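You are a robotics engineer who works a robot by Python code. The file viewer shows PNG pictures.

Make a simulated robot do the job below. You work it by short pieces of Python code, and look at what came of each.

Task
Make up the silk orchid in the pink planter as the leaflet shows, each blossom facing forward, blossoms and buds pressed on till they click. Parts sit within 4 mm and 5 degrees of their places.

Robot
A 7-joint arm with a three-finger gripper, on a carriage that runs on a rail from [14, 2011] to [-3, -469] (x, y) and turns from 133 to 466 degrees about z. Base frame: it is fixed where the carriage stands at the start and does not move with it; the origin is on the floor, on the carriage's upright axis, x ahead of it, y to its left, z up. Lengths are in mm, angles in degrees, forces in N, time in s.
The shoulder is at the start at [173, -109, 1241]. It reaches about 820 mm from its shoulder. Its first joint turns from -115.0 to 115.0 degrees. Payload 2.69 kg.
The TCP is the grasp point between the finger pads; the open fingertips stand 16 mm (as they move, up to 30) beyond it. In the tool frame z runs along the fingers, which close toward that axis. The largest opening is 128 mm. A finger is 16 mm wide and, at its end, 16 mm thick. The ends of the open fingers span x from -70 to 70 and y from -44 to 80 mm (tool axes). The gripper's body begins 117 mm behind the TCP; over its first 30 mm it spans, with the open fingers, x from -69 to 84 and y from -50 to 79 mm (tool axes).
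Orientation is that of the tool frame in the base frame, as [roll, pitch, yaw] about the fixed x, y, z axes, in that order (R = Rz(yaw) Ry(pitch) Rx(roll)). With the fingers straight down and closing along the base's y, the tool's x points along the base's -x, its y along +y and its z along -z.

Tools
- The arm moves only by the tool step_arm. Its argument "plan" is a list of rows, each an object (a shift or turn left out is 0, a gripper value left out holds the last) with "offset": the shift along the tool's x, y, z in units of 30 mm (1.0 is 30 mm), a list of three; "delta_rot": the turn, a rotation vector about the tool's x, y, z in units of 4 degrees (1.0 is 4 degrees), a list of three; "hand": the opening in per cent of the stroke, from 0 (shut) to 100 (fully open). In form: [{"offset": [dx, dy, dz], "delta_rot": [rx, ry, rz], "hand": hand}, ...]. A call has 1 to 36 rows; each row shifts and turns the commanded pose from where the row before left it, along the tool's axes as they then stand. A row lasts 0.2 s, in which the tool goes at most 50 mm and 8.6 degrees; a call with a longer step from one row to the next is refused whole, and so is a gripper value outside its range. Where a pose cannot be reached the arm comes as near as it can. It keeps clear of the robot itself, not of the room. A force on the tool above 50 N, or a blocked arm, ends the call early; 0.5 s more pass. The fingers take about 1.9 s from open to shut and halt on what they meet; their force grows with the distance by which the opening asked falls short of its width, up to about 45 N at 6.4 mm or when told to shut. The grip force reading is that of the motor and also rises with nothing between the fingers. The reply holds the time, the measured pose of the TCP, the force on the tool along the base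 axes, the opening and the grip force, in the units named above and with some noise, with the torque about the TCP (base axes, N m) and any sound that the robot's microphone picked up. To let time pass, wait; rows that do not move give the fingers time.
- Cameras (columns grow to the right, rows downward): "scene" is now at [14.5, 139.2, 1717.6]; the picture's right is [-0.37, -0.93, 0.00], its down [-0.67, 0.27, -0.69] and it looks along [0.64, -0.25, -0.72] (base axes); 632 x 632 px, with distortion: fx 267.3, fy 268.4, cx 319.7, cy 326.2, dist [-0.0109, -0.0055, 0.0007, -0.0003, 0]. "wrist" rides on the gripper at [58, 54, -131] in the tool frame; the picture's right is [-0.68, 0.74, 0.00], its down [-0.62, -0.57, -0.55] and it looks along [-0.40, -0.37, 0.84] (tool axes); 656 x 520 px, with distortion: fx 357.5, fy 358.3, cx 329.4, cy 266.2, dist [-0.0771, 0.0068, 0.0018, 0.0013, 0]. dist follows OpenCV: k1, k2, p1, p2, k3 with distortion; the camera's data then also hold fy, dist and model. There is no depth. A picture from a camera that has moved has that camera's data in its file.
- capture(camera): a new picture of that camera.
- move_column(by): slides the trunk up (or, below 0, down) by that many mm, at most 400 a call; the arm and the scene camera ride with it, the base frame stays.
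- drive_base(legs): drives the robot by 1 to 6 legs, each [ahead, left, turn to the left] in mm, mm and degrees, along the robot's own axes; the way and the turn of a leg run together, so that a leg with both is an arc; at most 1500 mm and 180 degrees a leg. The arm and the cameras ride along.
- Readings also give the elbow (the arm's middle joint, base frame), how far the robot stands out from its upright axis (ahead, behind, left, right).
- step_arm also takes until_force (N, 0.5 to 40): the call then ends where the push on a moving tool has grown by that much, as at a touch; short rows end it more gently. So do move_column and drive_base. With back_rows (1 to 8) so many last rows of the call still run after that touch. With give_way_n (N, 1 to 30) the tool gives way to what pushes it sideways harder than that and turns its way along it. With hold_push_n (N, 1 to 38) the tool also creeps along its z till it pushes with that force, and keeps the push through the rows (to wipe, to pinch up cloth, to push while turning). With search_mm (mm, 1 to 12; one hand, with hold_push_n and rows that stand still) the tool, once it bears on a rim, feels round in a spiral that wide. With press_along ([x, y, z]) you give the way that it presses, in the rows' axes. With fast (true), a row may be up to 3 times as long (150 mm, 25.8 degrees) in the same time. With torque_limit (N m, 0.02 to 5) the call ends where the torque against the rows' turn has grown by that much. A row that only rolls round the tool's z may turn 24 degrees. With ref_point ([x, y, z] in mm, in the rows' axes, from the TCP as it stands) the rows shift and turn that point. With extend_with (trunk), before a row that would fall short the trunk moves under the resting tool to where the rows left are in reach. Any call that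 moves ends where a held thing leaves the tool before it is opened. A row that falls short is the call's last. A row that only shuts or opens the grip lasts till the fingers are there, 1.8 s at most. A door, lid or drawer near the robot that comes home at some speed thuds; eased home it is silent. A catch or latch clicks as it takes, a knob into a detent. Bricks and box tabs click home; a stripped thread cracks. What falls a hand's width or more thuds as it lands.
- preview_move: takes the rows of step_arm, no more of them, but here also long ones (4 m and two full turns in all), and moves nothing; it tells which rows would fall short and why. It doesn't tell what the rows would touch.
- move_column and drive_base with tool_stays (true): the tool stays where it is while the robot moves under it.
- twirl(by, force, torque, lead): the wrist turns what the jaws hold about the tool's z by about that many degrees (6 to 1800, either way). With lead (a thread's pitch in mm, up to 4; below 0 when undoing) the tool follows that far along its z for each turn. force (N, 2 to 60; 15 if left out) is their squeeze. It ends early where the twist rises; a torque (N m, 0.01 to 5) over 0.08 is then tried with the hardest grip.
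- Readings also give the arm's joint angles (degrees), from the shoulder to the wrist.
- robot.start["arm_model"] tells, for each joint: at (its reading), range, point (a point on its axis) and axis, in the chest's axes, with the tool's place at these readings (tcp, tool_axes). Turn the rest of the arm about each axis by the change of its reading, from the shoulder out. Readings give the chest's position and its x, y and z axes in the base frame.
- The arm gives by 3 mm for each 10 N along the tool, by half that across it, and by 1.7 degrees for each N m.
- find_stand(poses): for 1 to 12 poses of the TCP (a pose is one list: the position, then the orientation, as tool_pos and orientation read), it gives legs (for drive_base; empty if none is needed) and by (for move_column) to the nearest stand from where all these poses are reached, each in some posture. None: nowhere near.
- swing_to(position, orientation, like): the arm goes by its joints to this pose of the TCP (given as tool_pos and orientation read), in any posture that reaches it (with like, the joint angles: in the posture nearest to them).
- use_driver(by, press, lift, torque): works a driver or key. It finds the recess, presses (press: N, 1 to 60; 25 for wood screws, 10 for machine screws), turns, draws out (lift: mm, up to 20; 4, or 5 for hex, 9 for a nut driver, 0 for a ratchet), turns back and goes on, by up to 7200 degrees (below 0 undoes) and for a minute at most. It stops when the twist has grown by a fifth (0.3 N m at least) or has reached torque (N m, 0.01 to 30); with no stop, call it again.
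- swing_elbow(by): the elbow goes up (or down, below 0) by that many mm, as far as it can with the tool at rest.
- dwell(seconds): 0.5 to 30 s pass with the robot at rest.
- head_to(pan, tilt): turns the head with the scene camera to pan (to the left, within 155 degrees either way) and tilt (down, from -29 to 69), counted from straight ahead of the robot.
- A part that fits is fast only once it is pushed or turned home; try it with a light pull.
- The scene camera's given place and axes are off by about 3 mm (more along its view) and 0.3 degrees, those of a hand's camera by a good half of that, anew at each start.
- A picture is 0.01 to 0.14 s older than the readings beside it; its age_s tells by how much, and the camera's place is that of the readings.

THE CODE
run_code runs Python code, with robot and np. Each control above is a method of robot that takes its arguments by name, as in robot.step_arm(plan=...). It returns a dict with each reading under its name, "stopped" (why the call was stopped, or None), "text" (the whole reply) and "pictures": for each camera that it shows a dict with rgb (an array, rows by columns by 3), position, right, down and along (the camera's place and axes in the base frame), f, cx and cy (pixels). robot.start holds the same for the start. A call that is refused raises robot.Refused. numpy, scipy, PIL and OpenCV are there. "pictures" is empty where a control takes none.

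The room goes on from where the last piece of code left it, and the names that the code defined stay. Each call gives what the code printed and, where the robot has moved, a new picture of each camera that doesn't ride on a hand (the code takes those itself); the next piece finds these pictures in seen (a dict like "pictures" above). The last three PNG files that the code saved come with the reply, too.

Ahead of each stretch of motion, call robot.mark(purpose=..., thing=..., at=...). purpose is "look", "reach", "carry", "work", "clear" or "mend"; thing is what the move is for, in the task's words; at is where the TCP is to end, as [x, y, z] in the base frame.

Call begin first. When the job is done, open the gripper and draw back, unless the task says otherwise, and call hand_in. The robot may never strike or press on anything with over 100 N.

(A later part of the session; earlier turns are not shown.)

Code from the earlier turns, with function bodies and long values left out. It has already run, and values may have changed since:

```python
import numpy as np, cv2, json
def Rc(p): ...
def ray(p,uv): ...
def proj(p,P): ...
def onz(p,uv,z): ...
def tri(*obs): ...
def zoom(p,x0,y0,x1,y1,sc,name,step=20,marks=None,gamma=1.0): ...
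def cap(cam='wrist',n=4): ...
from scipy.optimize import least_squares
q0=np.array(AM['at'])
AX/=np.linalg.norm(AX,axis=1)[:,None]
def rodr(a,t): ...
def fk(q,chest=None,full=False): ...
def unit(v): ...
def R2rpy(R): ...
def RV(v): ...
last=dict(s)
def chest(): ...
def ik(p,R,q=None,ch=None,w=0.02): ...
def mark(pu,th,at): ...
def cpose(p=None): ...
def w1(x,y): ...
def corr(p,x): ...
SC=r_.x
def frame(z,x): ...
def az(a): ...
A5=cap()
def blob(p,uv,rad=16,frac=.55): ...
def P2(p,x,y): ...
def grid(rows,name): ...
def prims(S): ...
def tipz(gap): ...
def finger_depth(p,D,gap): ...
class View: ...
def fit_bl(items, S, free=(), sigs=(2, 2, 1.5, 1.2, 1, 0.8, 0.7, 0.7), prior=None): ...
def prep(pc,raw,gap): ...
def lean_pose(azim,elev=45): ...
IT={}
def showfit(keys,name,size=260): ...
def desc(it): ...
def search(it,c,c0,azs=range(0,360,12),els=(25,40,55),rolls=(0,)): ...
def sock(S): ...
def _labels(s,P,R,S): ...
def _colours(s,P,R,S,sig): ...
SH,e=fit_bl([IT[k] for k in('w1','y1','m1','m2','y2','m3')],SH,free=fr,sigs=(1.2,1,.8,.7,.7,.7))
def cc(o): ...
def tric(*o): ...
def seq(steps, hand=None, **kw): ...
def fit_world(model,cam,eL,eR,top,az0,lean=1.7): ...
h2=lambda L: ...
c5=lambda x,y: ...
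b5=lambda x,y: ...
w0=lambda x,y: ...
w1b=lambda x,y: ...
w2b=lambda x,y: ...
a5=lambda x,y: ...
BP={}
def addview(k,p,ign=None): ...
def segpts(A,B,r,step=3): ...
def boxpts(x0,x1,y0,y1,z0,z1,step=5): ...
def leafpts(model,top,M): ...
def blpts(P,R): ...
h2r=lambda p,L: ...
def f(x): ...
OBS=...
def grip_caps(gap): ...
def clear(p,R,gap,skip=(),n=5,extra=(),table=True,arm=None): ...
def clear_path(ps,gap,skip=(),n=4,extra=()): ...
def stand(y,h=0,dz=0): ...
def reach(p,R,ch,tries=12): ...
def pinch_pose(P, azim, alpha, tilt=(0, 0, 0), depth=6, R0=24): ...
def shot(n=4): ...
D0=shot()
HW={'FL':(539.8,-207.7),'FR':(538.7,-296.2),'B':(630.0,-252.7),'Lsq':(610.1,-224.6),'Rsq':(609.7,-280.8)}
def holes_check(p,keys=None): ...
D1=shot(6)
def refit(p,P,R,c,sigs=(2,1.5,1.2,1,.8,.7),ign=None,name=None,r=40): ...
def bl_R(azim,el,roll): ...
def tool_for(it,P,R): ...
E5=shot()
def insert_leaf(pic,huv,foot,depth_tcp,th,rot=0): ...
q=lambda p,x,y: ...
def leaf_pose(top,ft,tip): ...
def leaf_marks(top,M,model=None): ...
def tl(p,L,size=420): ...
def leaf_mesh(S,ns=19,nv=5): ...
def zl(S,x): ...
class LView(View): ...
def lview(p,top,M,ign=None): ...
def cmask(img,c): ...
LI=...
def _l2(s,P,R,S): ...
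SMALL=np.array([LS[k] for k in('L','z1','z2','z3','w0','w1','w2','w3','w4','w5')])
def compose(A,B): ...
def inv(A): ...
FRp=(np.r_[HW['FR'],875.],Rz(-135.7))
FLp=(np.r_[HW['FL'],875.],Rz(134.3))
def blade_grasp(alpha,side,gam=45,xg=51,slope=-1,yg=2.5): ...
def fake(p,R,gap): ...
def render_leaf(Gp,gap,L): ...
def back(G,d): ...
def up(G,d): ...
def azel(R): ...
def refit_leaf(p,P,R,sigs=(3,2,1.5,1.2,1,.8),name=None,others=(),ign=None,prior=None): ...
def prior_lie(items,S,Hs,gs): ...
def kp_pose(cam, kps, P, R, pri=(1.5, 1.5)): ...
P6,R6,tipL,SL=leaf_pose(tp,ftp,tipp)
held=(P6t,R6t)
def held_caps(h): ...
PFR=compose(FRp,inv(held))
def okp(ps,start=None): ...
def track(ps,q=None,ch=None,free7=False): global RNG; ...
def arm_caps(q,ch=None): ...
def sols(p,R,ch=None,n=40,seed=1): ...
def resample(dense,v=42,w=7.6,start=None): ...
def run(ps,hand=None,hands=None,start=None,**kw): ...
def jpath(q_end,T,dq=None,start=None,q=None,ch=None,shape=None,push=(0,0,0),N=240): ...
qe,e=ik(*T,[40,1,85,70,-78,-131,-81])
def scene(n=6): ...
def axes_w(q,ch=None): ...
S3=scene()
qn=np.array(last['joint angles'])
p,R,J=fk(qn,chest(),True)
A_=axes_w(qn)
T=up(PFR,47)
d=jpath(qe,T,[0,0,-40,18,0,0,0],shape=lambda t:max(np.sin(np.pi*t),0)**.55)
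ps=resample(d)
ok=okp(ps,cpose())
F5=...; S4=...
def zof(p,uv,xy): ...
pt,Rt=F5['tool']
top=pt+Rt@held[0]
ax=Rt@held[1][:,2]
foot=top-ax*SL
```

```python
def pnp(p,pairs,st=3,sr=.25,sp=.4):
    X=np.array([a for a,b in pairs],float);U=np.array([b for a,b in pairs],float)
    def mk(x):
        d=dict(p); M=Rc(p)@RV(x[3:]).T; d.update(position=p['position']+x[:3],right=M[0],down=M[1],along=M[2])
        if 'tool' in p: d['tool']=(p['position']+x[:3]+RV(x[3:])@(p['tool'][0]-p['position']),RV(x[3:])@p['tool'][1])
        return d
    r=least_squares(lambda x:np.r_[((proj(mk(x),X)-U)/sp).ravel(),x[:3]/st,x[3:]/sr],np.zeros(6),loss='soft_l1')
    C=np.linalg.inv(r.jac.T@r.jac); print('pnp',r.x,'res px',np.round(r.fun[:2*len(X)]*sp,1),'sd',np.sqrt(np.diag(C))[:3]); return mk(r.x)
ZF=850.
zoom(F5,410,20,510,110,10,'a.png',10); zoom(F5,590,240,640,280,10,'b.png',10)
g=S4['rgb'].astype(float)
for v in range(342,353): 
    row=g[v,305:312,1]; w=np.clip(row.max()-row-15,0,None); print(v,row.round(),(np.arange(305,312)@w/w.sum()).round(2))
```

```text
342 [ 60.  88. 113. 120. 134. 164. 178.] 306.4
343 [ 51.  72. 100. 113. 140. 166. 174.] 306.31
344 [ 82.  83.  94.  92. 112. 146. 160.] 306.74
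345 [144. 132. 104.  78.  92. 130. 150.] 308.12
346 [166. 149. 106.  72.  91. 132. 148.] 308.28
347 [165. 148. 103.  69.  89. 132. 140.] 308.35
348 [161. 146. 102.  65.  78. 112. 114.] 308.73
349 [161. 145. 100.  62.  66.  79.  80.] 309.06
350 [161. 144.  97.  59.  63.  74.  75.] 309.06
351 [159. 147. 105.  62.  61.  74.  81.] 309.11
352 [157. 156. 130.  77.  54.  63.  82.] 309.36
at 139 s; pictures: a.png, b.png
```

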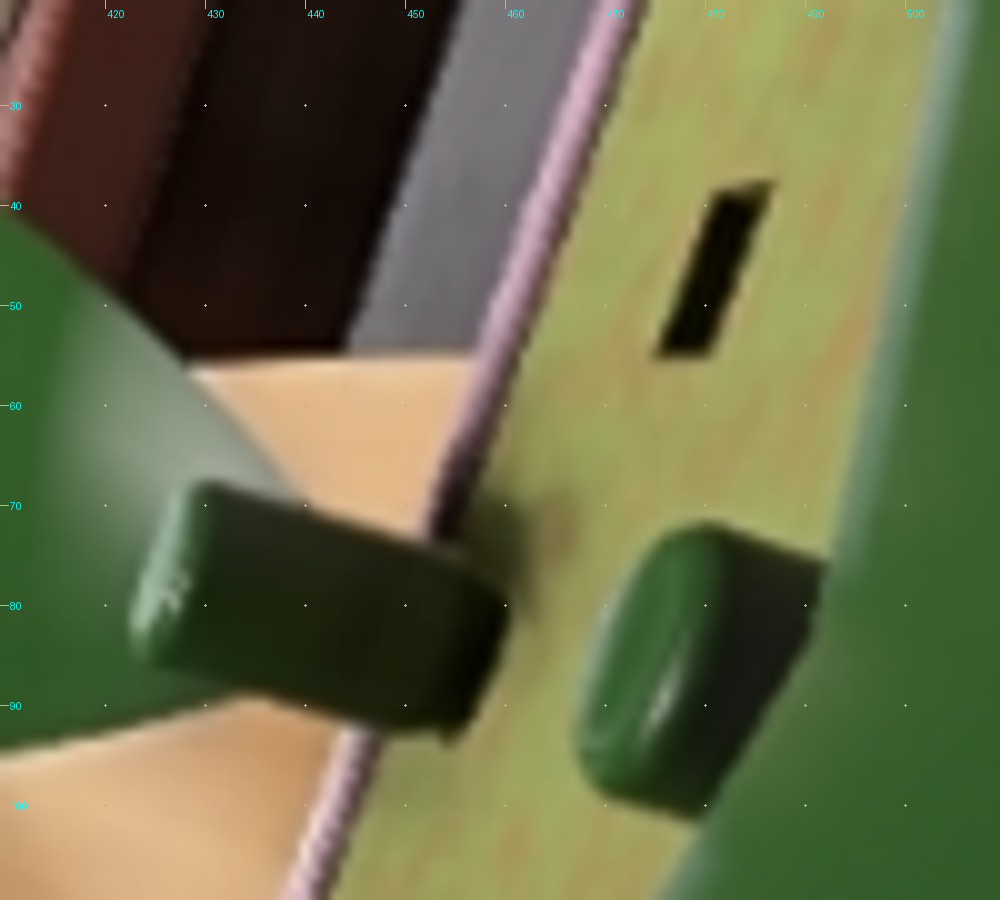

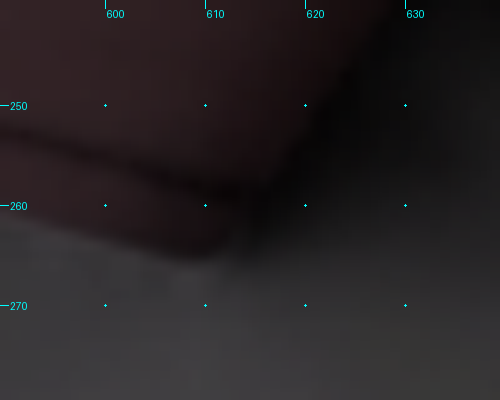

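```python
HW.update(FL=(539.8,-207.4),FR=(538.7,-296.2),Lsq=(610.1,-224.4),Rsq=(609.5,-280.6))
F5p=pnp(F5,[([*HW['FR'],ZF],(477.6,181.3)),([*HW['FL'],ZF],(436,145.5)),([*HW['Lsq'],ZF],(480.8,46.5)),([584.3,-204.8,874.5],(426.3,76.7)),([583.1,-299.3,874.5],(474.7,85.5))])
pt,Rt=F5p['tool']; top=pt+Rt@held[0]; ax=Rt@held[1][:,2]; foot=top-ax*SL; print(foot,ax)
print('scene: holes',[(blob(S4,proj(S4,[*HW[k],ZF]),3)[0]-proj(S4,[*HW[k],ZF])).round(2) for k in('FL','Lsq','Rsq')],'stalk',proj(S4,[top-ax*d for d in(30,40,50)]))
```

```text
pnp [-0.57  0.14  5.07 -0.16 -0.1   0.09] res px [ 0.4 -0.2  0.2  0.4  0.6  0.3 -0.5 -0.6 -2.6  0. ] sd [0.68 0.95 1.12]
[ 542.14 -296.14  861.9 ] [-0.  0.  1.]
scene: holes [array([0.56, 0.24]), array([0.65, 0.19]), array([0.2 , 0.37])] stalk [[308.15 344.27]
 [308.26 346.21]
 [308.37 348.12]]
at 139 s; pictures: none, as the robot has not moved
```

```python
mark('carry','a small leaf',cpose()[0]+[-3.5,-.9,-47])
r=seq([(-3.5,-.9,-3),(0,0,-3)]+[(0,0,-2.5)]*6,until_force=3)
F6=shot(); zoom(F6,330,110,530,250,6,'b.png',10)
```

```text
t 140.6 pos [501.3, -355.6, 913.3] ori [-88.8, -56.1, -4.2] F [0.3, -0.6, 0.0] T [-0.01, -0.01, -0.05] gap 13.6 gf 40.8 
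 q [49.6, -12.0, 82.7, 74.9, -75.6, -129.3, -80.7] chest [-2.0, -265.4, 1111.8] STOP stopped in row 7: the force on the tool changed by as much as was asked; the commanded pose now lies on the row's line, as far along as the tool got
  >> joints allow a turn about the tool's z of: [250.0, -140.0]
  >> stopped in row 7: the force on the tool changed by as much as was asked; the commanded pose now lies on the row's line, as far along as the tool got
at 141 s; pictures: scene, b.png
```

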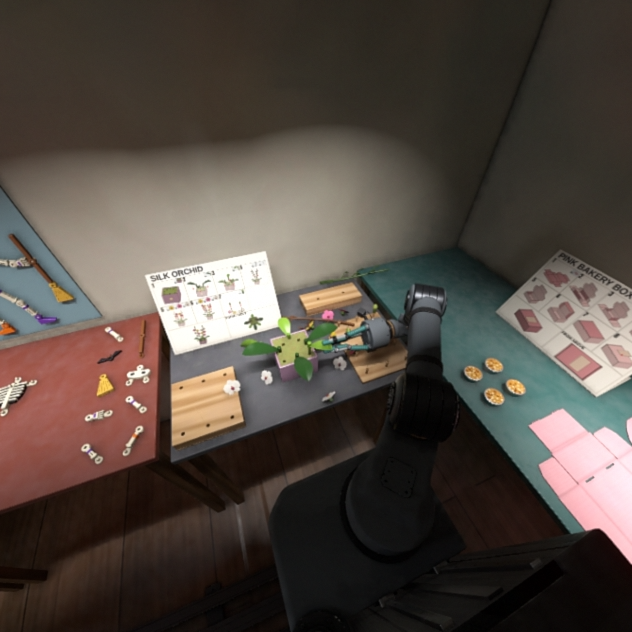

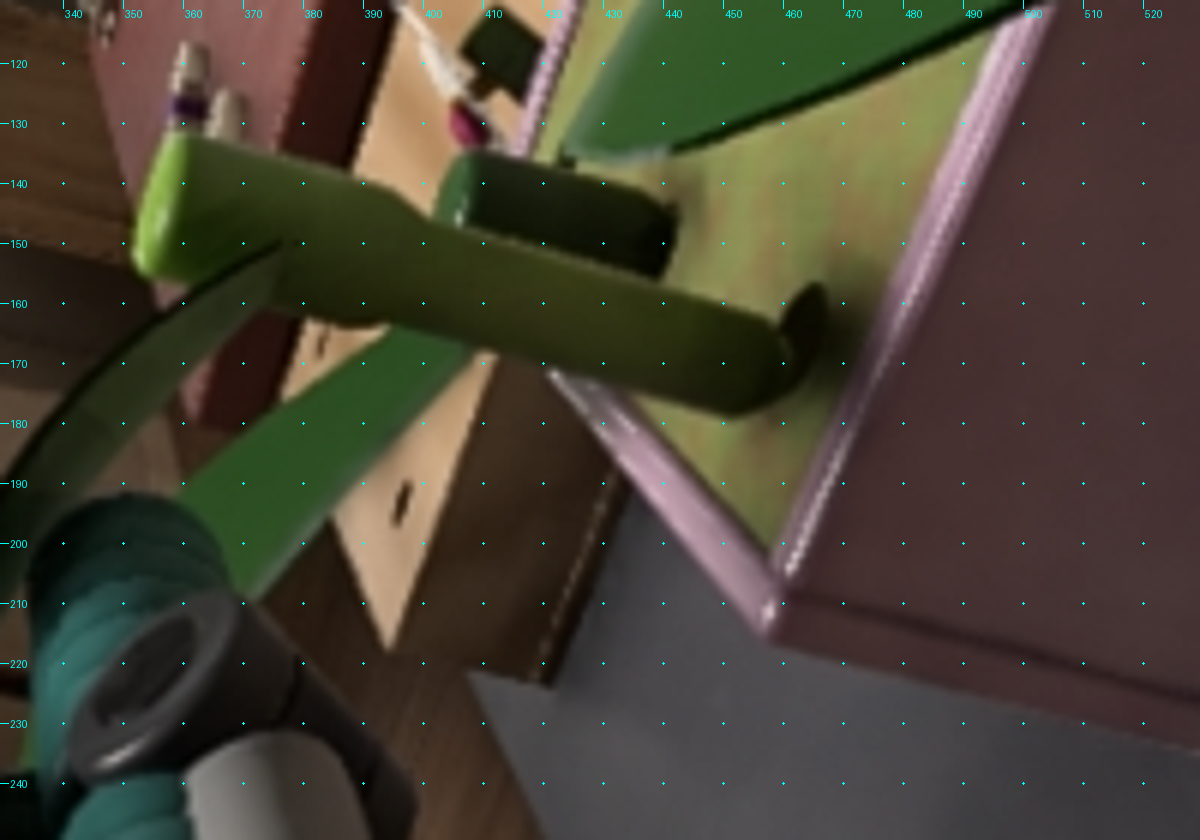

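```python
zoom(F6,435,145,485,195,18,'a.png',5)
pt,Rt=F6['tool']; foot=pt+Rt@(held[0]-held[1][:,2]*SL); print('foot by reading',foot)
h=zof(F6,(462.7,165.7),HW['FR']); print(h)
for z in(0,.7,1.4): print(z,onz(F6,(459,170.5),h[0][2]+z)-h[0])
S5=scene(); zoom(S5,290,330,330,365,22,'b.png',5)
```

```text
foot by reading [ 536.86 -299.15  848.91]
(array([ 538.8 , -296.18,  847.65]), np.float64(0.10489492679031776))
0 [-3.4   2.24  0.  ]
0.7 [-3.13  0.58  0.7 ]
1.4 [-2.85 -1.08  1.4 ]
at 141 s; pictures: a.png, b.png
```

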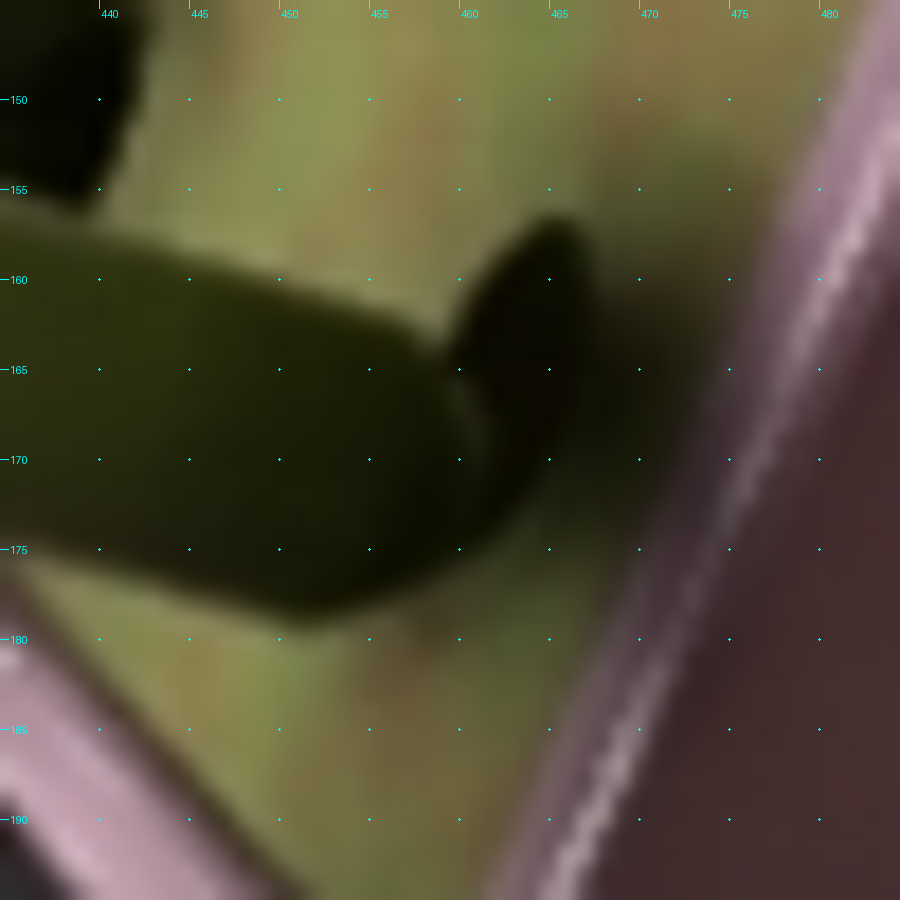

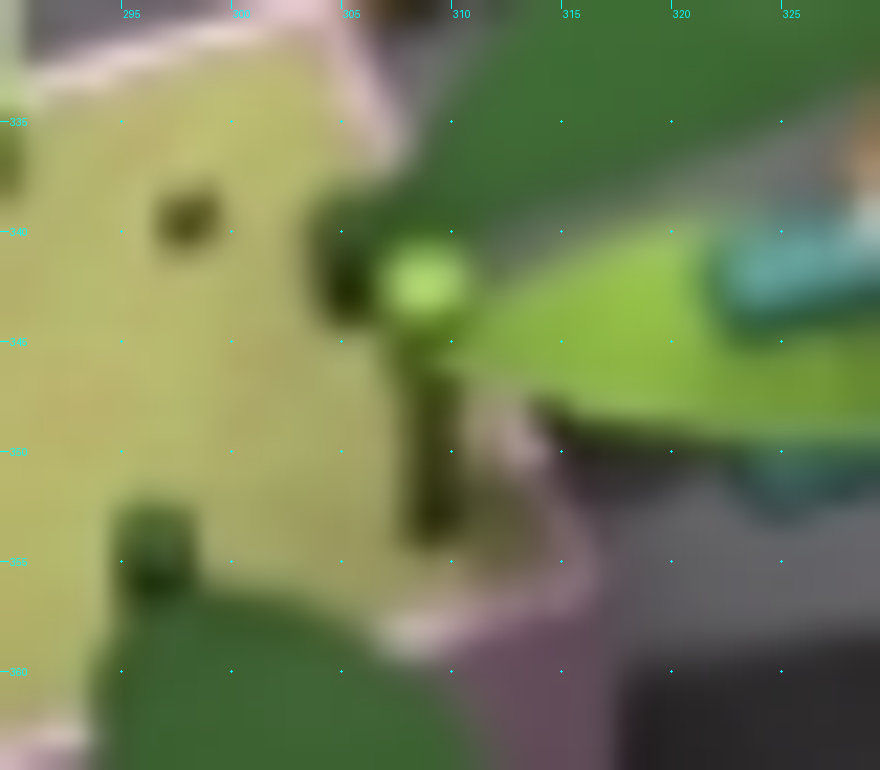

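```python
r=seq([(3.1,-1,1.0)])
F7=shot(); zoom(F7,435,145,485,195,18,'a.png',5)
```

```text
t 141.0 pos [504.1, -356.9, 913.0] ori [-89.0, -56.1, -4.0] F [0.2, 0.1, -0.4] T [0.0, -0.01, 0.0] gap 13.6 gf 40.5 
 q [49.3, -11.7, 83.0, 73.7, -75.0, -130.1, -79.5] chest [-1.7, -265.4, 1111.9]  
  >> joints allow a turn about the tool's z of: [250.0, -150.0]
at 141 s; pictures: scene, a.png
```

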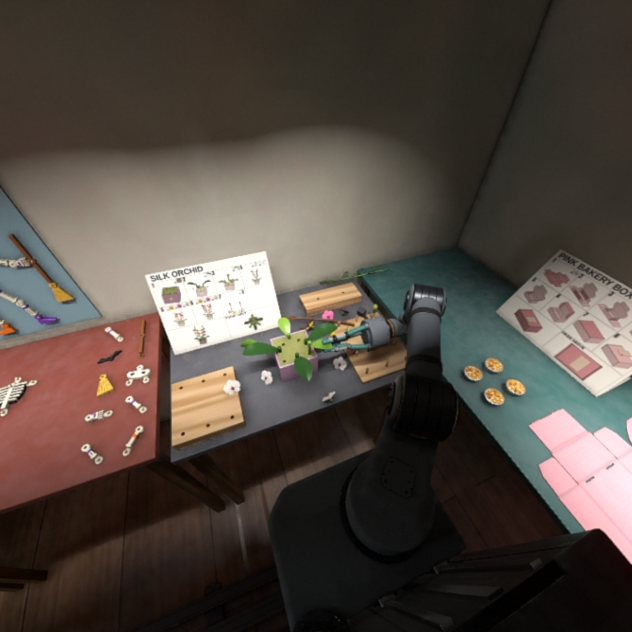

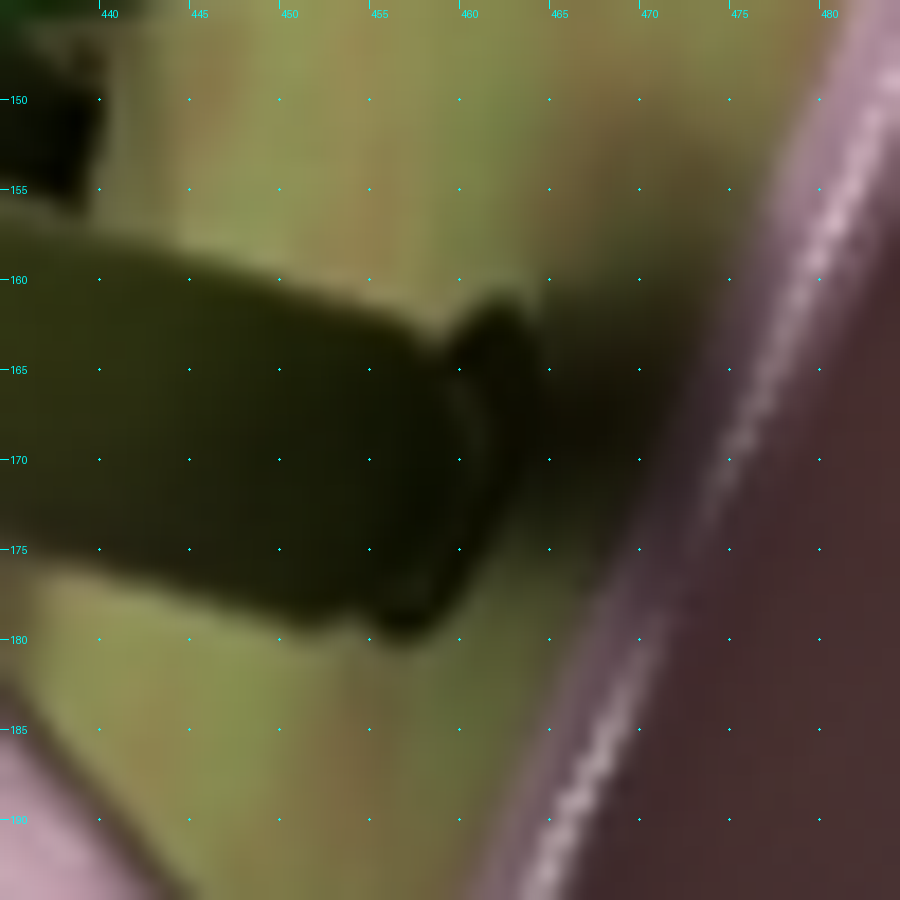

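```python
r=seq([(.9,0,-1),(0,0,-2),(0,0,-2.5)]+[(0,0,-3.5)]*8+[(0,0,-1.5)]*5,until_force=5)
F8=shot(); zoom(F8,330,80,530,250,6,'b.png',10)
```

```text
t 144.7 pos [503.8, -357.4, 877.6] ori [-88.9, -56.2, -3.9] F [-2.6, 1.4, 2.2] T [0.01, -0.01, 0.1] gap 13.6 gf 40.4 
 q [48.2, -10.3, 90.7, 65.1, -74.4, -131.3, -78.0] chest [-2.2, -265.3, 1111.8] STOP stopped in row 16: the force on the tool changed by as much as was asked; the commanded pose now lies on the row's line, as far along as the tool got
  >> joints allow a turn about the tool's z of: [250.0, -140.0]
  >> stopped in row 16: the force on the tool changed by as much as was asked; the commanded pose now lies on the row's line, as far along as the tool got
at 145 s; pictures: scene, b.png
```

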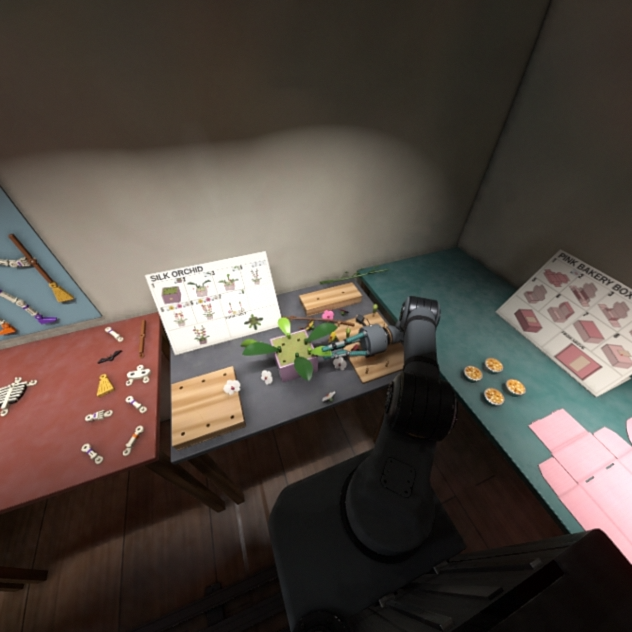

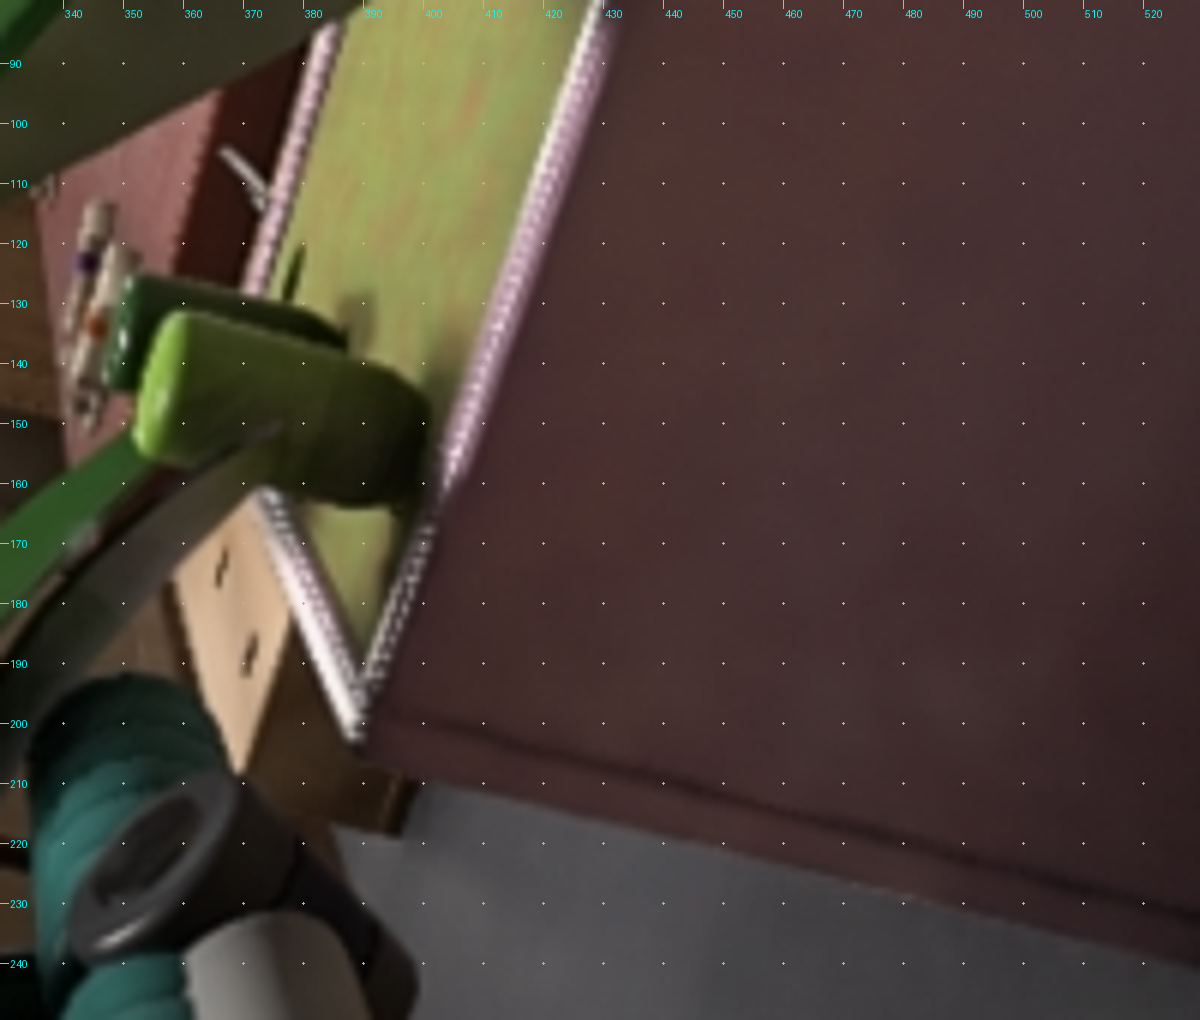

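```python
OBS['leafFR']=leafpts(SMALL,FRp[0],FRp[1]@RV([0,1.7,0]))
e5=lambda x,y:(E5,(x/2-.5,y/2-.5)); d0=lambda x,y:(D0,(x/2-.5,y/2-.5)); d1=lambda x,y:(D1,(x/2-.5,y/2-.5))
u=unit(unit(BP['t1']-BP['e1'])+unit(BP['t3']-BP['e3'])+unit(BP['t5']-BP['e5']))
lean=BP['j5']-BP['j1']; o_=unit(lean-u*(lean@u)); fr_=np.cross(u,o_)
if (BP['e1']-BP['j1'])@fr_<0: fr_=-fr_
print(u,o_,fr_)
for k,v in BP.items(): d=v-BP['foot']; print(k,np.array([d@o_,d@fr_,d@u]))
zoom(E5,0,0,230,300,4.2,'a.png',10)
```

```text
[ 0.58  0.81 -0.06] [-0.72  0.54  0.44] [-0.39  0.21 -0.9 ]
foot [0. 0. 0.]
collar [ 7.84 -9.99 64.62]
j1 [  6.28 -11.69 104.67]
e1 [ 40.77  20.05 122.73]
c1 [ 40.7   20.67 134.18]
t1 [ 40.    20.62 147.73]
j3 [ 24.86 -12.11 176.5 ]
e3 [ 57.72  21.05 195.92]
c3 [ 58.34  21.22 207.2 ]
t3 [ 57.99  20.61 220.57]
j5 [ 43.63 -11.69 249.12]
e5 [ 67.51  17.15 267.78]
c5 [ 68.37  17.61 279.69]
t5 [ 67.99  17.02 292.28]
c4 [ 11.22  -6.51 257.28]
t4 [  9.92  -5.84 271.74]
c2 [  1.2   -0.6  182.09]
at 145 s; pictures: a.png
```

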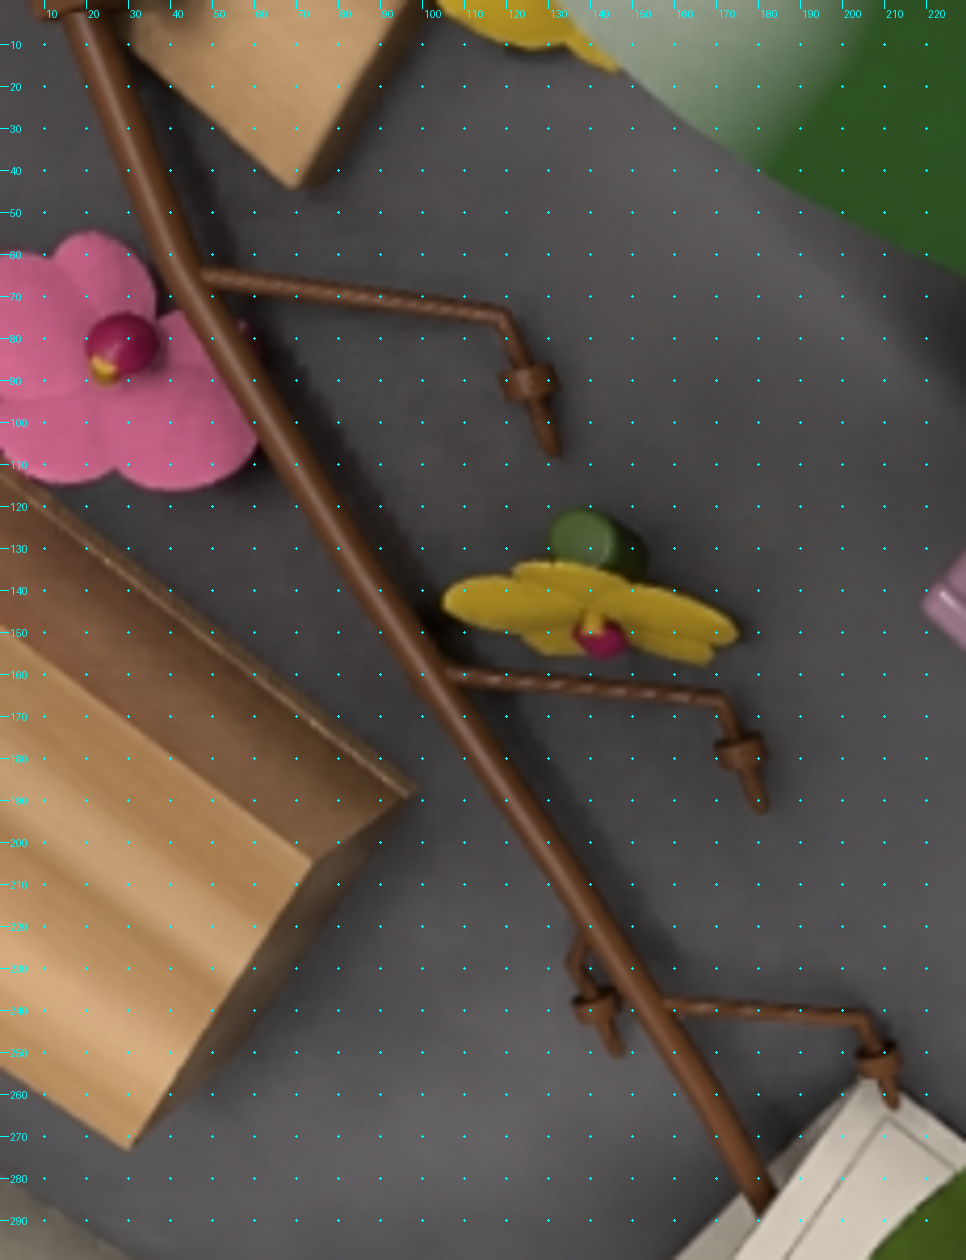

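```python
# stem frame: x outward, y forward, z up, origin at the foot's end
STEM=dict(foot=(0,0,0),collar=(0,0,65),j1=(0,0,104),j2=(13,0,152),j3=(19,0,176),j4=(31,0,226),j5=(35,0,249),jt=(43.5,0,320),tip=(43.5,0,345),
          t1=(43.5,17.5,148),t2=(8,17.5,196),t3=(59,17.5,220.5),t4=(20.5,17.5,271.7),t5=(69,17.5,292))
def stem_segs(S):
    S={k:np.array(v,float) for k,v in S.items()}; o=[(S['foot'],S['collar'],6.5)]; ch=['collar','j1','j2','j3','j4','j5','jt']
    o+=[(S[a],S[b],3.5) for a,b in zip(ch,ch[1:])]+[(S['jt'],S['tip'],2.5)]
    for i in '12345': e=S['t'+i]-[0,0,25]; o+=[(S['j'+i],e,1.8),(e,S['t'+i],1.8),(e+[0,0,11],e+[0,0,12],4.3)]
    return o
def stem_world(side,D=40):
    hole=HW['Rsq' if side=='R' else 'Lsq']; M=np.c_[az(-90.7 if side=='R' else 89.3),az(179.3),[0,0,1.]]; return np.r_[hole,ZF-D],M
def stempts(P,M,S=None): return np.concatenate([segpts(P+M@a,P+M@b,r) for a,b,r in stem_segs(S or STEM)])
RB=lean_pose(179.3,12)
def bl_on(tip):
    A,B,a=sock(SH); return np.array(tip)-[0,0,11.5]-RB@A,RB
PL={}
for sd in'LR':
    P,M=stem_world(sd); PL['stem'+sd]=stempts(P,M)
    for i in'12345': PL[sd+i]=blpts(*bl_on(P+M@np.array(STEM['t'+i])))
PL['leafFL']=leafpts(SMALL,FLp[0],FLp[1]@RV([0,1.7,0]))
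pegs=[tri(cc(w1(*a)),cc(P2(A5,*b)))[0] for a,b in(((358,33),(135,348)),((193,122),(73,457)),((52,209),(22,546)))]; print(pegs)
print('buds',tri(cc(w1(537,409)),d1(420,920)),tri(cc(w1(346,630)),d0(122,737)))
```

```text
[array([ 441.18, -472.72,  808.47]), array([ 439.73, -552.81,  807.98]), array([ 439.45, -631.96,  811.65])]
buds (array([ 601.23, -472.36,  831.3 ]), array([1.03, 1.03])) (array([ 679.35, -632.65,  832.  ]), array([0.39, 0.39]))
at 145 s; pictures: none, as the robot has not moved
```

```python
OBS['pegs']=np.concatenate([np.r_[segpts([x,y,775],[x,y,793],4.3),segpts([x,y,793],[x,y,807],2)] for x in(440.2,520.2,600.4,680) for y in(-472.5,-552.5,-632.5)])
for k,(x,y) in dict(bud1=(600.8,-472.4),bud2=(679.6,-632.6)).items(): OBS[k]=np.r_[segpts([x,y,800],[x,y,820],6),segpts([x,y,829],[x,y,835],8.5)]
OBS['teal']=boxpts(-300,960,-1000,-735,780,822,25)
for k in IT: OBS[k]=blpts(IT[k]['P'],IT[k]['R'])
def pinch(it,alpha,pitch=0,side=0,depth=5,R0=24.6,flip=False):
    # pinch axis: a diameter, rolled 'side' deg from level; pitch: tool leans toward the face's front
    Z=it['R'][:,2]; h=unit(np.cross([0,0,1.],Z)); X=RV(Z*side)@h; upv=unit(np.array([0,0,1.])-X*X[2]); b=RV(X*pitch)@upv; f=np.cross(X,b)
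    if flip: f=-f
    R=frame(-b,f)@frame([0,0,1],az(alpha)).T; r=(R0+8)/.866
    return it['P']-R@(-az(alpha)*r/2+np.array([0,0,tipz(58)-depth])),R
def place_of(it,G,pin):
    h=compose(inv(G),(it['P'],it['R'])); P,M=stem_world(pin[0]); return compose(bl_on(P+M@np.array(STEM['t'+pin[1]])),inv(h))
import contextlib
@contextlib.contextmanager
def world(add=(),drop=()):
    old=dict(OBS)
    for k in add: OBS[k]=PL[k]
    for k in drop: OBS.pop(k,None)
    try: yield
    finally: OBS.clear(); OBS.update(old)
def wrist_ok(G,cy=(-469,300)):
    w=G[0]-280*G[1][:,2]; y=np.clip(w[1],*cy); return np.hypot(w[0],w[1]-y)-217
with world(add=['stemL','stemR','leafFL','L1','L2','R1','R2'],drop=['brown','leaf5']):
    for k in('w1','w2','w3','w4','y1','y2','m1','m2','m3','m4'):
        res=[]
        for alpha in(90,330):
            for pit in(-10,0,10,20,30):
                for sd in(-12,0,12):
                    G=pinch(IT[k],alpha,pit,sd); w=G[0]-280*G[1][:,2]; sh=np.array([217,np.clip(w[1],-469,300),w[2]+60])
                    c=clear(*G,66,skip=[k],n=2,table=False,arm=[('ball',w,w,55),('fore',w,w+unit(sh-w)*230,45)])
                    res.append((c[0][0],alpha,pit,sd,round(wrist_ok(G)),c[0][1:]))
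        res=[x for x in res if x[4]<520]; print(k,sorted(res,reverse=True)[:3],'| pitch>=0',sorted([x for x in res if x[2]>=0],reverse=True)[:1])
```

```text
w1 [(13.8, 330, 10, -12, 213, ('leafFR', 'prox330')), (13.8, 90, 10, -12, 213, ('leafFR', 'prox90')), (8.3, 330, 10, 0, 248, ('leafFR', 'prox90'))] | pitch>=0 [(13.8, 330, 10, -12, 213, ('leafFR', 'prox330'))]
w2 [(6.9, 330, 30, 12, 268, ('leafboard', 'k2_330')), (6.9, 90, 30, 12, 268, ('leafboard', 'k2_90')), (2.3, 330, 30, 0, 252, ('w4', 'k2_330'))] | pitch>=0 [(6.9, 330, 30, 12, 268, ('leafboard', 'k2_330'))]
w3 [(17.9, 330, -10, 12, 179, ('leafF', 'prox330')), (17.9, 90, -10, 12, 179, ('leafF', 'prox90')), (8.0, 330, 0, 12, 225, ('leafF', 'prox330'))] | pitch>=0 [(8.0, 330, 0, 12, 225, ('leafF', 'prox330'))]
w4 [(14.0, 330, -10, -12, 336, ('leafboard', 'tip90')), (14.0, 90, -10, -12, 336, ('leafboard', 'tip210')), (8.5, 330, 0, -12, 285, ('leafboard', 'tip330'))] | pitch>=0 [(8.5, 330, 0, -12, 285, ('leafboard', 'tip330'))]
y1 [(-4.7, 330, 0, 12, 470, ('pegboard', 'tip90')), (-4.7, 90, 0, 12, 470, ('pegboard', 'tip210')), (-4.8, 330, -10, 12, 449, ('pegboard', 'tip90'))] | pitch>=0 [(-4.7, 330, 0, 12, 470, ('pegboard', 'tip90'))]
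y2 [(-12.0, 330, -10, 0, 482, ('stemR', 'fore')), (-12.0, 90, -10, 0, 482, ('stemR', 'fore')), (-41.6, 330, 0, -12, 488, ('stemR', 'fore'))] | pitch>=0 [(-41.6, 330, 0, -12, 488, ('stemR', 'fore'))]
m1 [(5.8, 330, -10, 0, 297, ('leafR', 'prox330')), (5.8, 90, -10, 0, 297, ('leafR', 'prox90')), (3.5, 330, 20, 12, 436, ('pegboard', 'tip90'))] | pitch>=0 [(3.5, 330, 20, 12, 436, ('pegboard', 'tip90'))]
m2 [(-0.2, 330, 0, -12, 361, ('pegs', 'tip90')), (-0.2, 90, 0, -12, 361, ('pegs', 'tip210')), (-0.8, 330, -10, -12, 390, ('pegs', 'tip90'))] | pitch>=0 [(-0.2, 330, 0, -12, 361, ('pegs', 'tip90'))]
m3 [(-6.0, 330, -10, 12, 481, ('block', 'tip330')), (-6.0, 330, -10, 0, 512, ('block', 'tip330')), (-6.0, 90, -10, 12, 481, ('block', 'tip90'))] | pitch>=0 []
m4 [(-2.8, 330, 0, 12, 511, ('pegboard', 'tip330')), (-2.8, 90, 0, 12, 511, ('pegboard', 'tip90')), (-2.9, 330, 0, 0, 513, ('pegboard', 'tip330'))] | pitch>=0 [(-2.8, 330, 0, 12, 511, ('pegboard', 'tip330'))]
at 145 s; pictures: none, as the robot has not moved
```

```python
with world(add=['stemL','stemR','leafFL','L1','L2','R1','R2'],drop=['brown','leaf5']):
    for k in('y1','y2','m1','m2','m3','m4'):
        res=[]
        for flip in(False,True):
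            for pit in(-30,-20,-10,0,10,20,30):
                for sd in(-24,-12,0,12,24):
                    G=pinch(IT[k],90,pit,sd,flip=flip,depth=3); w=G[0]-280*G[1][:,2]; sh=np.array([217,np.clip(w[1],-469,300),w[2]+60])
                    c=clear(*G,66,skip=[k],n=2,arm=[('ball',w,w,55),('fore',w,w+unit(sh-w)*230,45)])
                    res.append((c[0][0],flip,pit,sd,round(wrist_ok(G)),c[0][1:]))
        res=[x for x in res if x[4]<520]; print(k,*sorted(res,reverse=True)[:4],sep='\n   ')
```

```text
y1
   (1.6, False, -30, -12, 299, ('table', 'tip330'))
   (-2.3, True, 10, 12, 476, ('pegboard', 'tip330'))
   (-2.6, True, 0, 12, 455, ('pegs', 'tip90'))
   (-3.3, False, -20, 0, 373, ('pegboard', 'tip210'))
y2
   (8.8, False, -20, 0, 445, ('table', 'tip210'))
   (8.7, False, -30, 0, 411, ('table', 'tip210'))
   (2.8, False, -20, 12, 492, ('table', 'tip210'))
   (2.7, False, -30, 12, 460, ('table', 'tip210'))
m1
   (10.0, True, 0, 0, 308, ('pegboard', 'tip210'))
   (9.8, True, 10, 0, 347, ('pegboard', 'tip210'))
   (9.8, False, -20, 0, 261, ('pegboard', 'tip210'))
   (9.7, False, -30, 0, 229, ('pegboard', 'tip330'))
m2
   (-0.2, False, 0, -12, 361, ('pegs', 'tip210'))
   (-0.5, False, 0, -24, 381, ('pegboard', 'tip330'))
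   (-0.6, False, -10, -12, 391, ('pegs', 'tip210'))
   (-0.9, False, -10, -24, 416, ('pegboard', 'tip330'))
m3
   (-0.9, True, 0, 12, 492, ('pegboard', 'tip90'))
   (-3.5, False, -30, -12, 491, ('block', 'tip90'))
   (-3.8, False, -30, 0, 442, ('block', 'tip90'))
   (-4.1, True, -10, 12, 450, ('table', 'tip90'))
m4
   (1.0, True, 30, 0, 399, ('block', 'tip90'))
   (0.9, True, 30, 12, 396, ('block', 'tip90'))
   (0.2, True, 30, -12, 392, ('block', 'tip90'))
   (-0.7, False, 10, -24, 436, ('table', 'tip330'))
at 145 s; pictures: none, as the robot has not moved
```

```python
def sock_grasp(it,alpha,yc=5):
    R=frame(-it['R'][:,1],it['R'][:,2])@frame([0,0,1],az(alpha)).T
    return it['P']+it['R']@np.array([0,yc+tipz(17),-2.9]),R
def petal_grasp(it,alpha,phi,side=-1,rc=17):
    b=it['R']@np.array([np.sin(np.radians(phi)),np.cos(np.radians(phi)),0]); n=it['R'][:,2]*side
    R=frame(-b,n)@frame([0,0,1],az(alpha)).T
    return it['P']+b*(rc+tipz(12))-n*4.2,R
def cl_arm(G,gap,skip,n=2):
    w=G[0]-280*G[1][:,2]; sh=np.array([217,np.clip(w[1],-469,300),w[2]+60]); return clear(*G,gap,skip=skip,n=n,arm=[('ball',w,w,55),('fore',w,w+unit(sh-w)*230,45)])
with world(add=['stemL','stemR','leafFL','L1','L2','R1','R2'],drop=['brown','leaf5']):
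    for k in('y1','y2','m1','m2','m3','m4'):
        print(k,desc(IT[k]))
        for al in(90,210,330): G=sock_grasp(IT[k],al); print('   sock',al,azel(G[1]),round(wrist_ok(G)),cl_arm(G,26,[k]))
        for phi in(-70,-40,0,40,70):
            G=petal_grasp(IT[k],90,phi); print('   petal',phi,azel(G[1]),round(wrist_ok(G)),cl_arm(G,24,[k]))
```

```text
y1 P [ 633.54 -423.45  780.93] az 58.7 el 35.2 roll 10.7
   sock 90 (np.float64(-99.3), np.float64(52.7)) 401 [(-14.7, 'bud1', 'mid330'), (-6.5, 'pegboard', 'tip210')]
   sock 210 (np.float64(-99.3), np.float64(52.7)) 401 [(-14.7, 'bud1', 'mid90'), (-6.5, 'pegboard', 'tip330')]
   sock 330 (np.float64(-99.3), np.float64(52.7)) 401 [(-14.7, 'bud1', 'mid210'), (-6.5, 'pegboard', 'tip90')]
   petal -70 (np.float64(-35.3), np.float64(5.6)) 687 [(-70.4, 'table', 'camera'), (-46.5, 'block', 'wrist')]
   petal -40 (np.float64(-54.7), np.float64(29.4)) 598 [(-1.9, 'pegboard', 'tip90'), (3.3, 'pegs', 'mid330')]
   petal 0 (np.float64(-99.3), np.float64(52.7)) 403 [(-0.4, 'bud1', 'k1_90'), (2.4, 'pegboard', 'tip90')]
   petal 40 (np.float64(-162.6), np.float64(46.8)) 210 [(2.4, 'pegboard', 'tip90'), (4.8, 'bud1', 'k1_90')]
   petal 70 (np.float64(169.3), np.float64(26.5)) 138 [(-5.0, 'leafFR', 'palm'), (3.0, 'pegboard', 'tip90')]
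y2 P [ 721.84 -363.04  782.02] az 45.5 el 35.8 roll -9.6
   sock 90 (np.float64(-154.2), np.float64(52.6)) 335 [(-14.1, 'leafR', 'palm'), (2.4, 'R1', 'camera')]
   sock 210 (np.float64(-154.2), np.float64(52.6)) 335 [(-15.2, 'leafR', 'palm'), (4.2, 'table', 'tip90')]
   sock 330 (np.float64(-154.2), np.float64(52.6)) 335 [(-15.8, 'leafR', 'palm'), (4.2, 'table', 'tip210')]
   petal -70 (np.float64(-64.5), np.float64(25.3)) 645 [(-23.1, 'block', 'camera'), (-3.4, 'table', 'camera')]
   petal -40 (np.float64(-92.0), np.float64(45.6)) 508 [(13.9, 'table', 'tip90'), (28.8, 'm4', 'k1_330')]
   petal 0 (np.float64(-154.2), np.float64(52.6)) 333 [(-11.4, 'leafR', 'palm'), (15.2, 'table', 'tip90')]
   petal 40 (np.float64(160.2), np.float64(30.1)) 248 [(-29.4, 'leafFR', 'wrist'), (-22.7, 'leafR', 'wrist')]
   petal 70 (np.float64(140.3), np.float64(6.6)) 264 [(-46.4, 'planter', 'wrist'), (-46.2, 'leafFL', 'wrist')]
m1 P [ 538.72 -469.24  795.19] az 40.7 el 35.7 roll 11.9
   sock 90 (np.float64(-115.0), np.float64(51.7)) 272 [(-5.3, 'pegs', 'tip330'), (4.2, 'pegboard', 'tip210')]
   sock 210 (np.float64(-115.0), np.float64(51.7)) 272 [(-5.3, 'pegs', 'tip90'), (4.2, 'pegboard', 'tip330')]
   sock 330 (np.float64(-115.0), np.float64(51.7)) 272 [(-5.3, 'pegs', 'tip210'), (4.2, 'pegboard', 'tip90')]
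   petal -70 (np.float64(-52.4), np.float64(4.2)) 559 [(-60.7, 'table', 'camera'), (-45.5, 'bud2', 'wrist')]
   petal -40 (np.float64(-71.7), np.float64(27.9)) 466 [(-4.1, 'pegs', 'camera'), (2.7, 'm2', 'k2_90')]
   petal 0 (np.float64(-115.0), np.float64(51.7)) 274 [(3.7, 'pegs', 'tip90'), (16.0, 'pegboard', 'tip90')]
   petal 40 (np.float64(-178.2), np.float64(47.3)) 108 [(-4.6, 'pegs', 'tip90'), (15.2, 'pegboard', 'tip90')]
   petal 70 (np.float64(152.7), np.float64(27.6)) 73 [(-7.9, 'pegs', 'tip90'), (-1.4, 'w1', 'k1_210')]
m2 P [ 549.19 -568.77  791.91] az -126.7 el 53.4 roll 34.5
   sock 90 (np.float64(158.0), np.float64(-10.6)) 54 [(-57.2, 'table', 'wrist'), (-10.6, 'pegboard', 'prox330')]
   sock 210 (np.float64(158.0), np.float64(-10.6)) 54 [(-84.2, 'table', 'camera'), (-14.3, 'pegboard', 'palm')]
   sock 330 (np.float64(158.0), np.float64(-10.6)) 54 [(-57.2, 'table', 'wrist'), (-12.3, 'pegboard', 'palm')]
   petal -70 (np.float64(-129.1), np.float64(-36.5)) 272 [(-211.8, 'table', 'ball'), (-8.2, 'pegboard', 'k1_330')]
   petal -40 (np.float64(-164.5), np.float64(-30.3)) 116 [(-148.5, 'table', 'camera'), (-8.5, 'pegboard', 'mid210')]
   petal 0 (np.float64(158.0), np.float64(-10.6)) 41 [(-106.8, 'table', 'camera'), (-9.9, 'pegboard', 'prox330')]
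   petal 40 (np.float64(125.4), np.float64(12.9)) 151 [(-33.3, 'table', 'camera'), (-5.2, 'pegboard', 'camera')]
   petal 70 (np.float64(97.5), np.float64(28.0)) 294 [(-23.6, 'leafFR', 'wrist'), (-15.6, 'leafR', 'wrist')]
m3 P [ 750.87 -527.64  778.86] az -46.5 el 35.9 roll -8.0
   sock 90 (np.float64(116.8), np.float64(53.0)) 449 [(-25.1, 'stemR', 'fore'), (-4.5, 'm4', 'k1_330')]
   sock 210 (np.float64(116.8), np.float64(53.0)) 449 [(-25.1, 'stemR', 'fore'), (-4.5, 'm4', 'k1_90')]
   sock 330 (np.float64(116.8), np.float64(53.0)) 449 [(-25.1, 'stemR', 'fore'), (-4.5, 'm4', 'k1_210')]
   petal -70 (np.float64(-155.2), np.float64(23.9)) 305 [(-22.0, 'pegboard', 'camera'), (-11.5, 'table', 'camera')]
   petal -40 (np.float64(178.1), np.float64(44.6)) 312 [(10.6, 'table', 'tip90'), (11.4, 'pegboard', 'k1_90')]
   petal 0 (np.float64(116.8), np.float64(53.0)) 450 [(-22.2, 'stemR', 'fore'), (8.9, 'R2', 'fore')]
   petal 40 (np.float64(69.7), np.float64(31.4)) 631 [(-26.9, 'stemR', 'fore'), (-19.6, 'leaflet', 'ball')]
   petal 70 (np.float64(49.4), np.float64(8.1)) 741 [(-40.0, 'block', 'wrist'), (-22.2, 'leaflet', 'fore')]
m4 P [ 748.4  -452.51  783.66] az 175.4 el 33.9 roll 11.4
   sock 90 (np.float64(19.1), np.float64(53.8)) 705 [(-6.1, 'block', 'k1_330'), (5.7, 'table', 'tip210')]
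   sock 210 (np.float64(19.1), np.float64(53.8)) 705 [(-6.1, 'block', 'k1_90'), (5.7, 'table', 'tip330')]
   sock 330 (np.float64(19.1), np.float64(53.8)) 705 [(-6.1, 'block', 'k1_210'), (5.7, 'table', 'tip90')]
   petal -70 (np.float64(81.9), np.float64(5.2)) 573 [(-68.8, 'table', 'camera'), (-39.5, 'leaflet', 'ball')]
   petal -40 (np.float64(63.1), np.float64(29.4)) 653 [(-42.2, 'leaflet', 'ball'), (-17.0, 'stemL', 'fore')]
   petal 0 (np.float64(19.1), np.float64(53.8)) 706 [(-5.7, 'block', 'k1_90'), (17.5, 'table', 'tip90')]
   petal 40 (np.float64(-46.1), np.float64(48.1)) 686 [(-8.5, 'block', 'k1_90'), (13.5, 'm3', 'k1_210')]
   petal 70 (np.float64(-74.2), np.float64(27.5)) 644 [(-6.9, 'block', 'k2_90'), (-1.4, 'm3', 'mid210')]
at 145 s; pictures: none, as the robot has not moved
```

```python
LI['5']['P'][2]=769.3
g5=blade_grasp(330,1); G5=compose((LI['5']['P'],LI['5']['R']),g5); PFL=compose(FLp,g5)
def P6(G): return [float(x) for x in np.r_[G[0],R2rpy(G[1])]]
print(azel(G5[1]),G5[0]-280*G5[1][:,2],azel(PFL[1]),PFL[0]-280*PFL[1][:,2])
print(robot.find_stand(poses=[P6(G5),P6(back(G5,50)),P6(PFL),P6(up(PFL,50))])['text'])
print(clear(*G5,30,n=5),clear(*PFL,14,n=5))
for y in(0,100,200):
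    print(y); print(sols(*PFL,stand(y,0,-150),n=14).round()); print(sols(*G5,stand(y,0,-150),n=8).round())
```

```text
(np.float64(102.8), np.float64(63.0)) [ 682.1    24.66 1056.06] (np.float64(179.3), np.float64(-0.7)) [ 200.99 -169.34  877.05]
legs: [[1.9, 292.9, 0.0], [0.0, 0.0, 30.0]]
by: 0.0
[(3.4, 'leaf5', 'tip90'), (7.1, 'table', 'tip210'), (39.6, 'leaflet', 'tip330'), (58.5, 'leafboard', 'k2_210'), (69.3, 'leafL', 'palm')] [(17.3, 'planter', 'tip90'), (26.4, 'leafF', 'k1_90'), (50.1, 'leafL', 'tip330'), (74.9, 'w2', 'tip210'), (89.8, 'table', 'k2_210')]
0
[[ -55.  135.   83.  103.  -43. -112. -120.]
 [ -51.  132.   83.  105.  -45. -112. -122.]
 [ -30.  119.   83.  115.  -52. -111. -133.]
 [ -55.  135.   83.  103.   64.  112.  -13.]
 [ -55.  135.   83.  103.   64.  112.  -13.]
 [   1.   94.   89.  130.   52.  106.  -44.]
 [  10.  -95.  155.  134. -126.  116.   99.]
 [  23. -110.  147.  138. -125.  111.   98.]
 [  35. -135.  140.  140. -120.   96.  101.]
 [  38.   38.  104.  141.   48.  130.  -82.]]
[[ -36.   43.   74.   50.  163.  -60.   45.]
 [ -31.   38.   72.   55.  161.  -57.   48.]
 [   0.   -3.   66.   69.  156.  -54.   62.]
 [ -45.   55.   95.    2.  -52.   87.  167.]
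 [  15.  -23.   68.   65.  -52.   60. -147.]]
100
[[ -51.  135.   88.   74.  -49. -108.  -99.]
 [ -25.  115.   84.   94.  -54. -110. -112.]
 [ -16.  108.   83.  100.  -56. -110. -118.]
 [  97.  -62.   86.  125.   29. -157. -102.]
 [ -51.  135.   88.   74.   62.  108.   13.]
 [ -51.  135.   88.   74.   62.  108.   13.]
 [  -7.  100.   83.  106.   52.  110.  -15.]
 [   9.   85.   84.  116.   52.  109.  -25.]
 [  49.   27.   91.  132.   57.  125.  -56.]]
[[ -26.   43.   75.   48.  163.  -56.   35.]
 [ -22.   37.   73.   53.  160.  -53.   38.]
 [   9.   -2.   67.   68.  155.  -50.   52.]
 [ -34.   53.   95.    2.  -48.   83.  161.]
 [  23.  -21.   68.   64.  -51.   55. -154.]]
200
[[ -40.  127.  109.   16.  -54. -107.  -62.]
 [  -1.   94.   86.   82.  -56. -111. -102.]
 [   1.   92.   85.   84.  -56. -111. -104.]
 [ 101.  -49.   83.  109.  -10. -122. -118.]
 [ 112.  -64.   83.  103.   -9. -117. -116.]
 [ -38.  126.  116.    2.   58.  107.   58.]
 [ -28.  118.   96.   50.   56.  110.   29.]
 [  10.   83.   84.   91.   52.  111.   -2.]
 [  18.   73.   83.   98.   53.  110.   -8.]
 [  53.   27.   83.  115.   62.  116.  -27.]]
[[  -8.   31.   76.   45.  164.  -54.   27.]
 [  -7.   30.   76.   45.  164.  -54.   28.]
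 [  18.   -2.   71.   57.  158.  -51.   39.]
 [ -16.   41.   95.    2.  -45.   79.  156.]
 [  27.  -15.   72.   55.  -49.   54. -167.]]
at 145 s; pictures: scene
```

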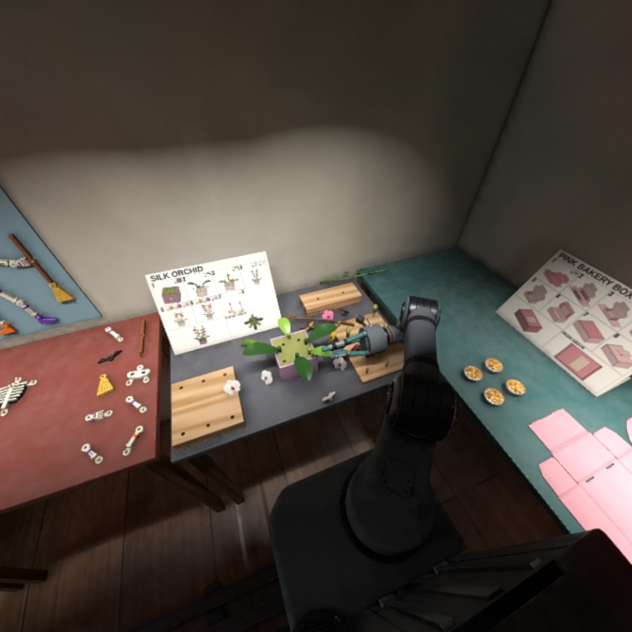

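```python
import inspect
print(cpose())
```

```text
(array([ 503.77, -356.29,  878.94]), array([[ 0.56,  0.83,  0.05],
       [-0.04, -0.04,  1.  ],
       [ 0.83, -0.56,  0.01]]))
at 145 s; pictures: none, as the robot has not moved
```

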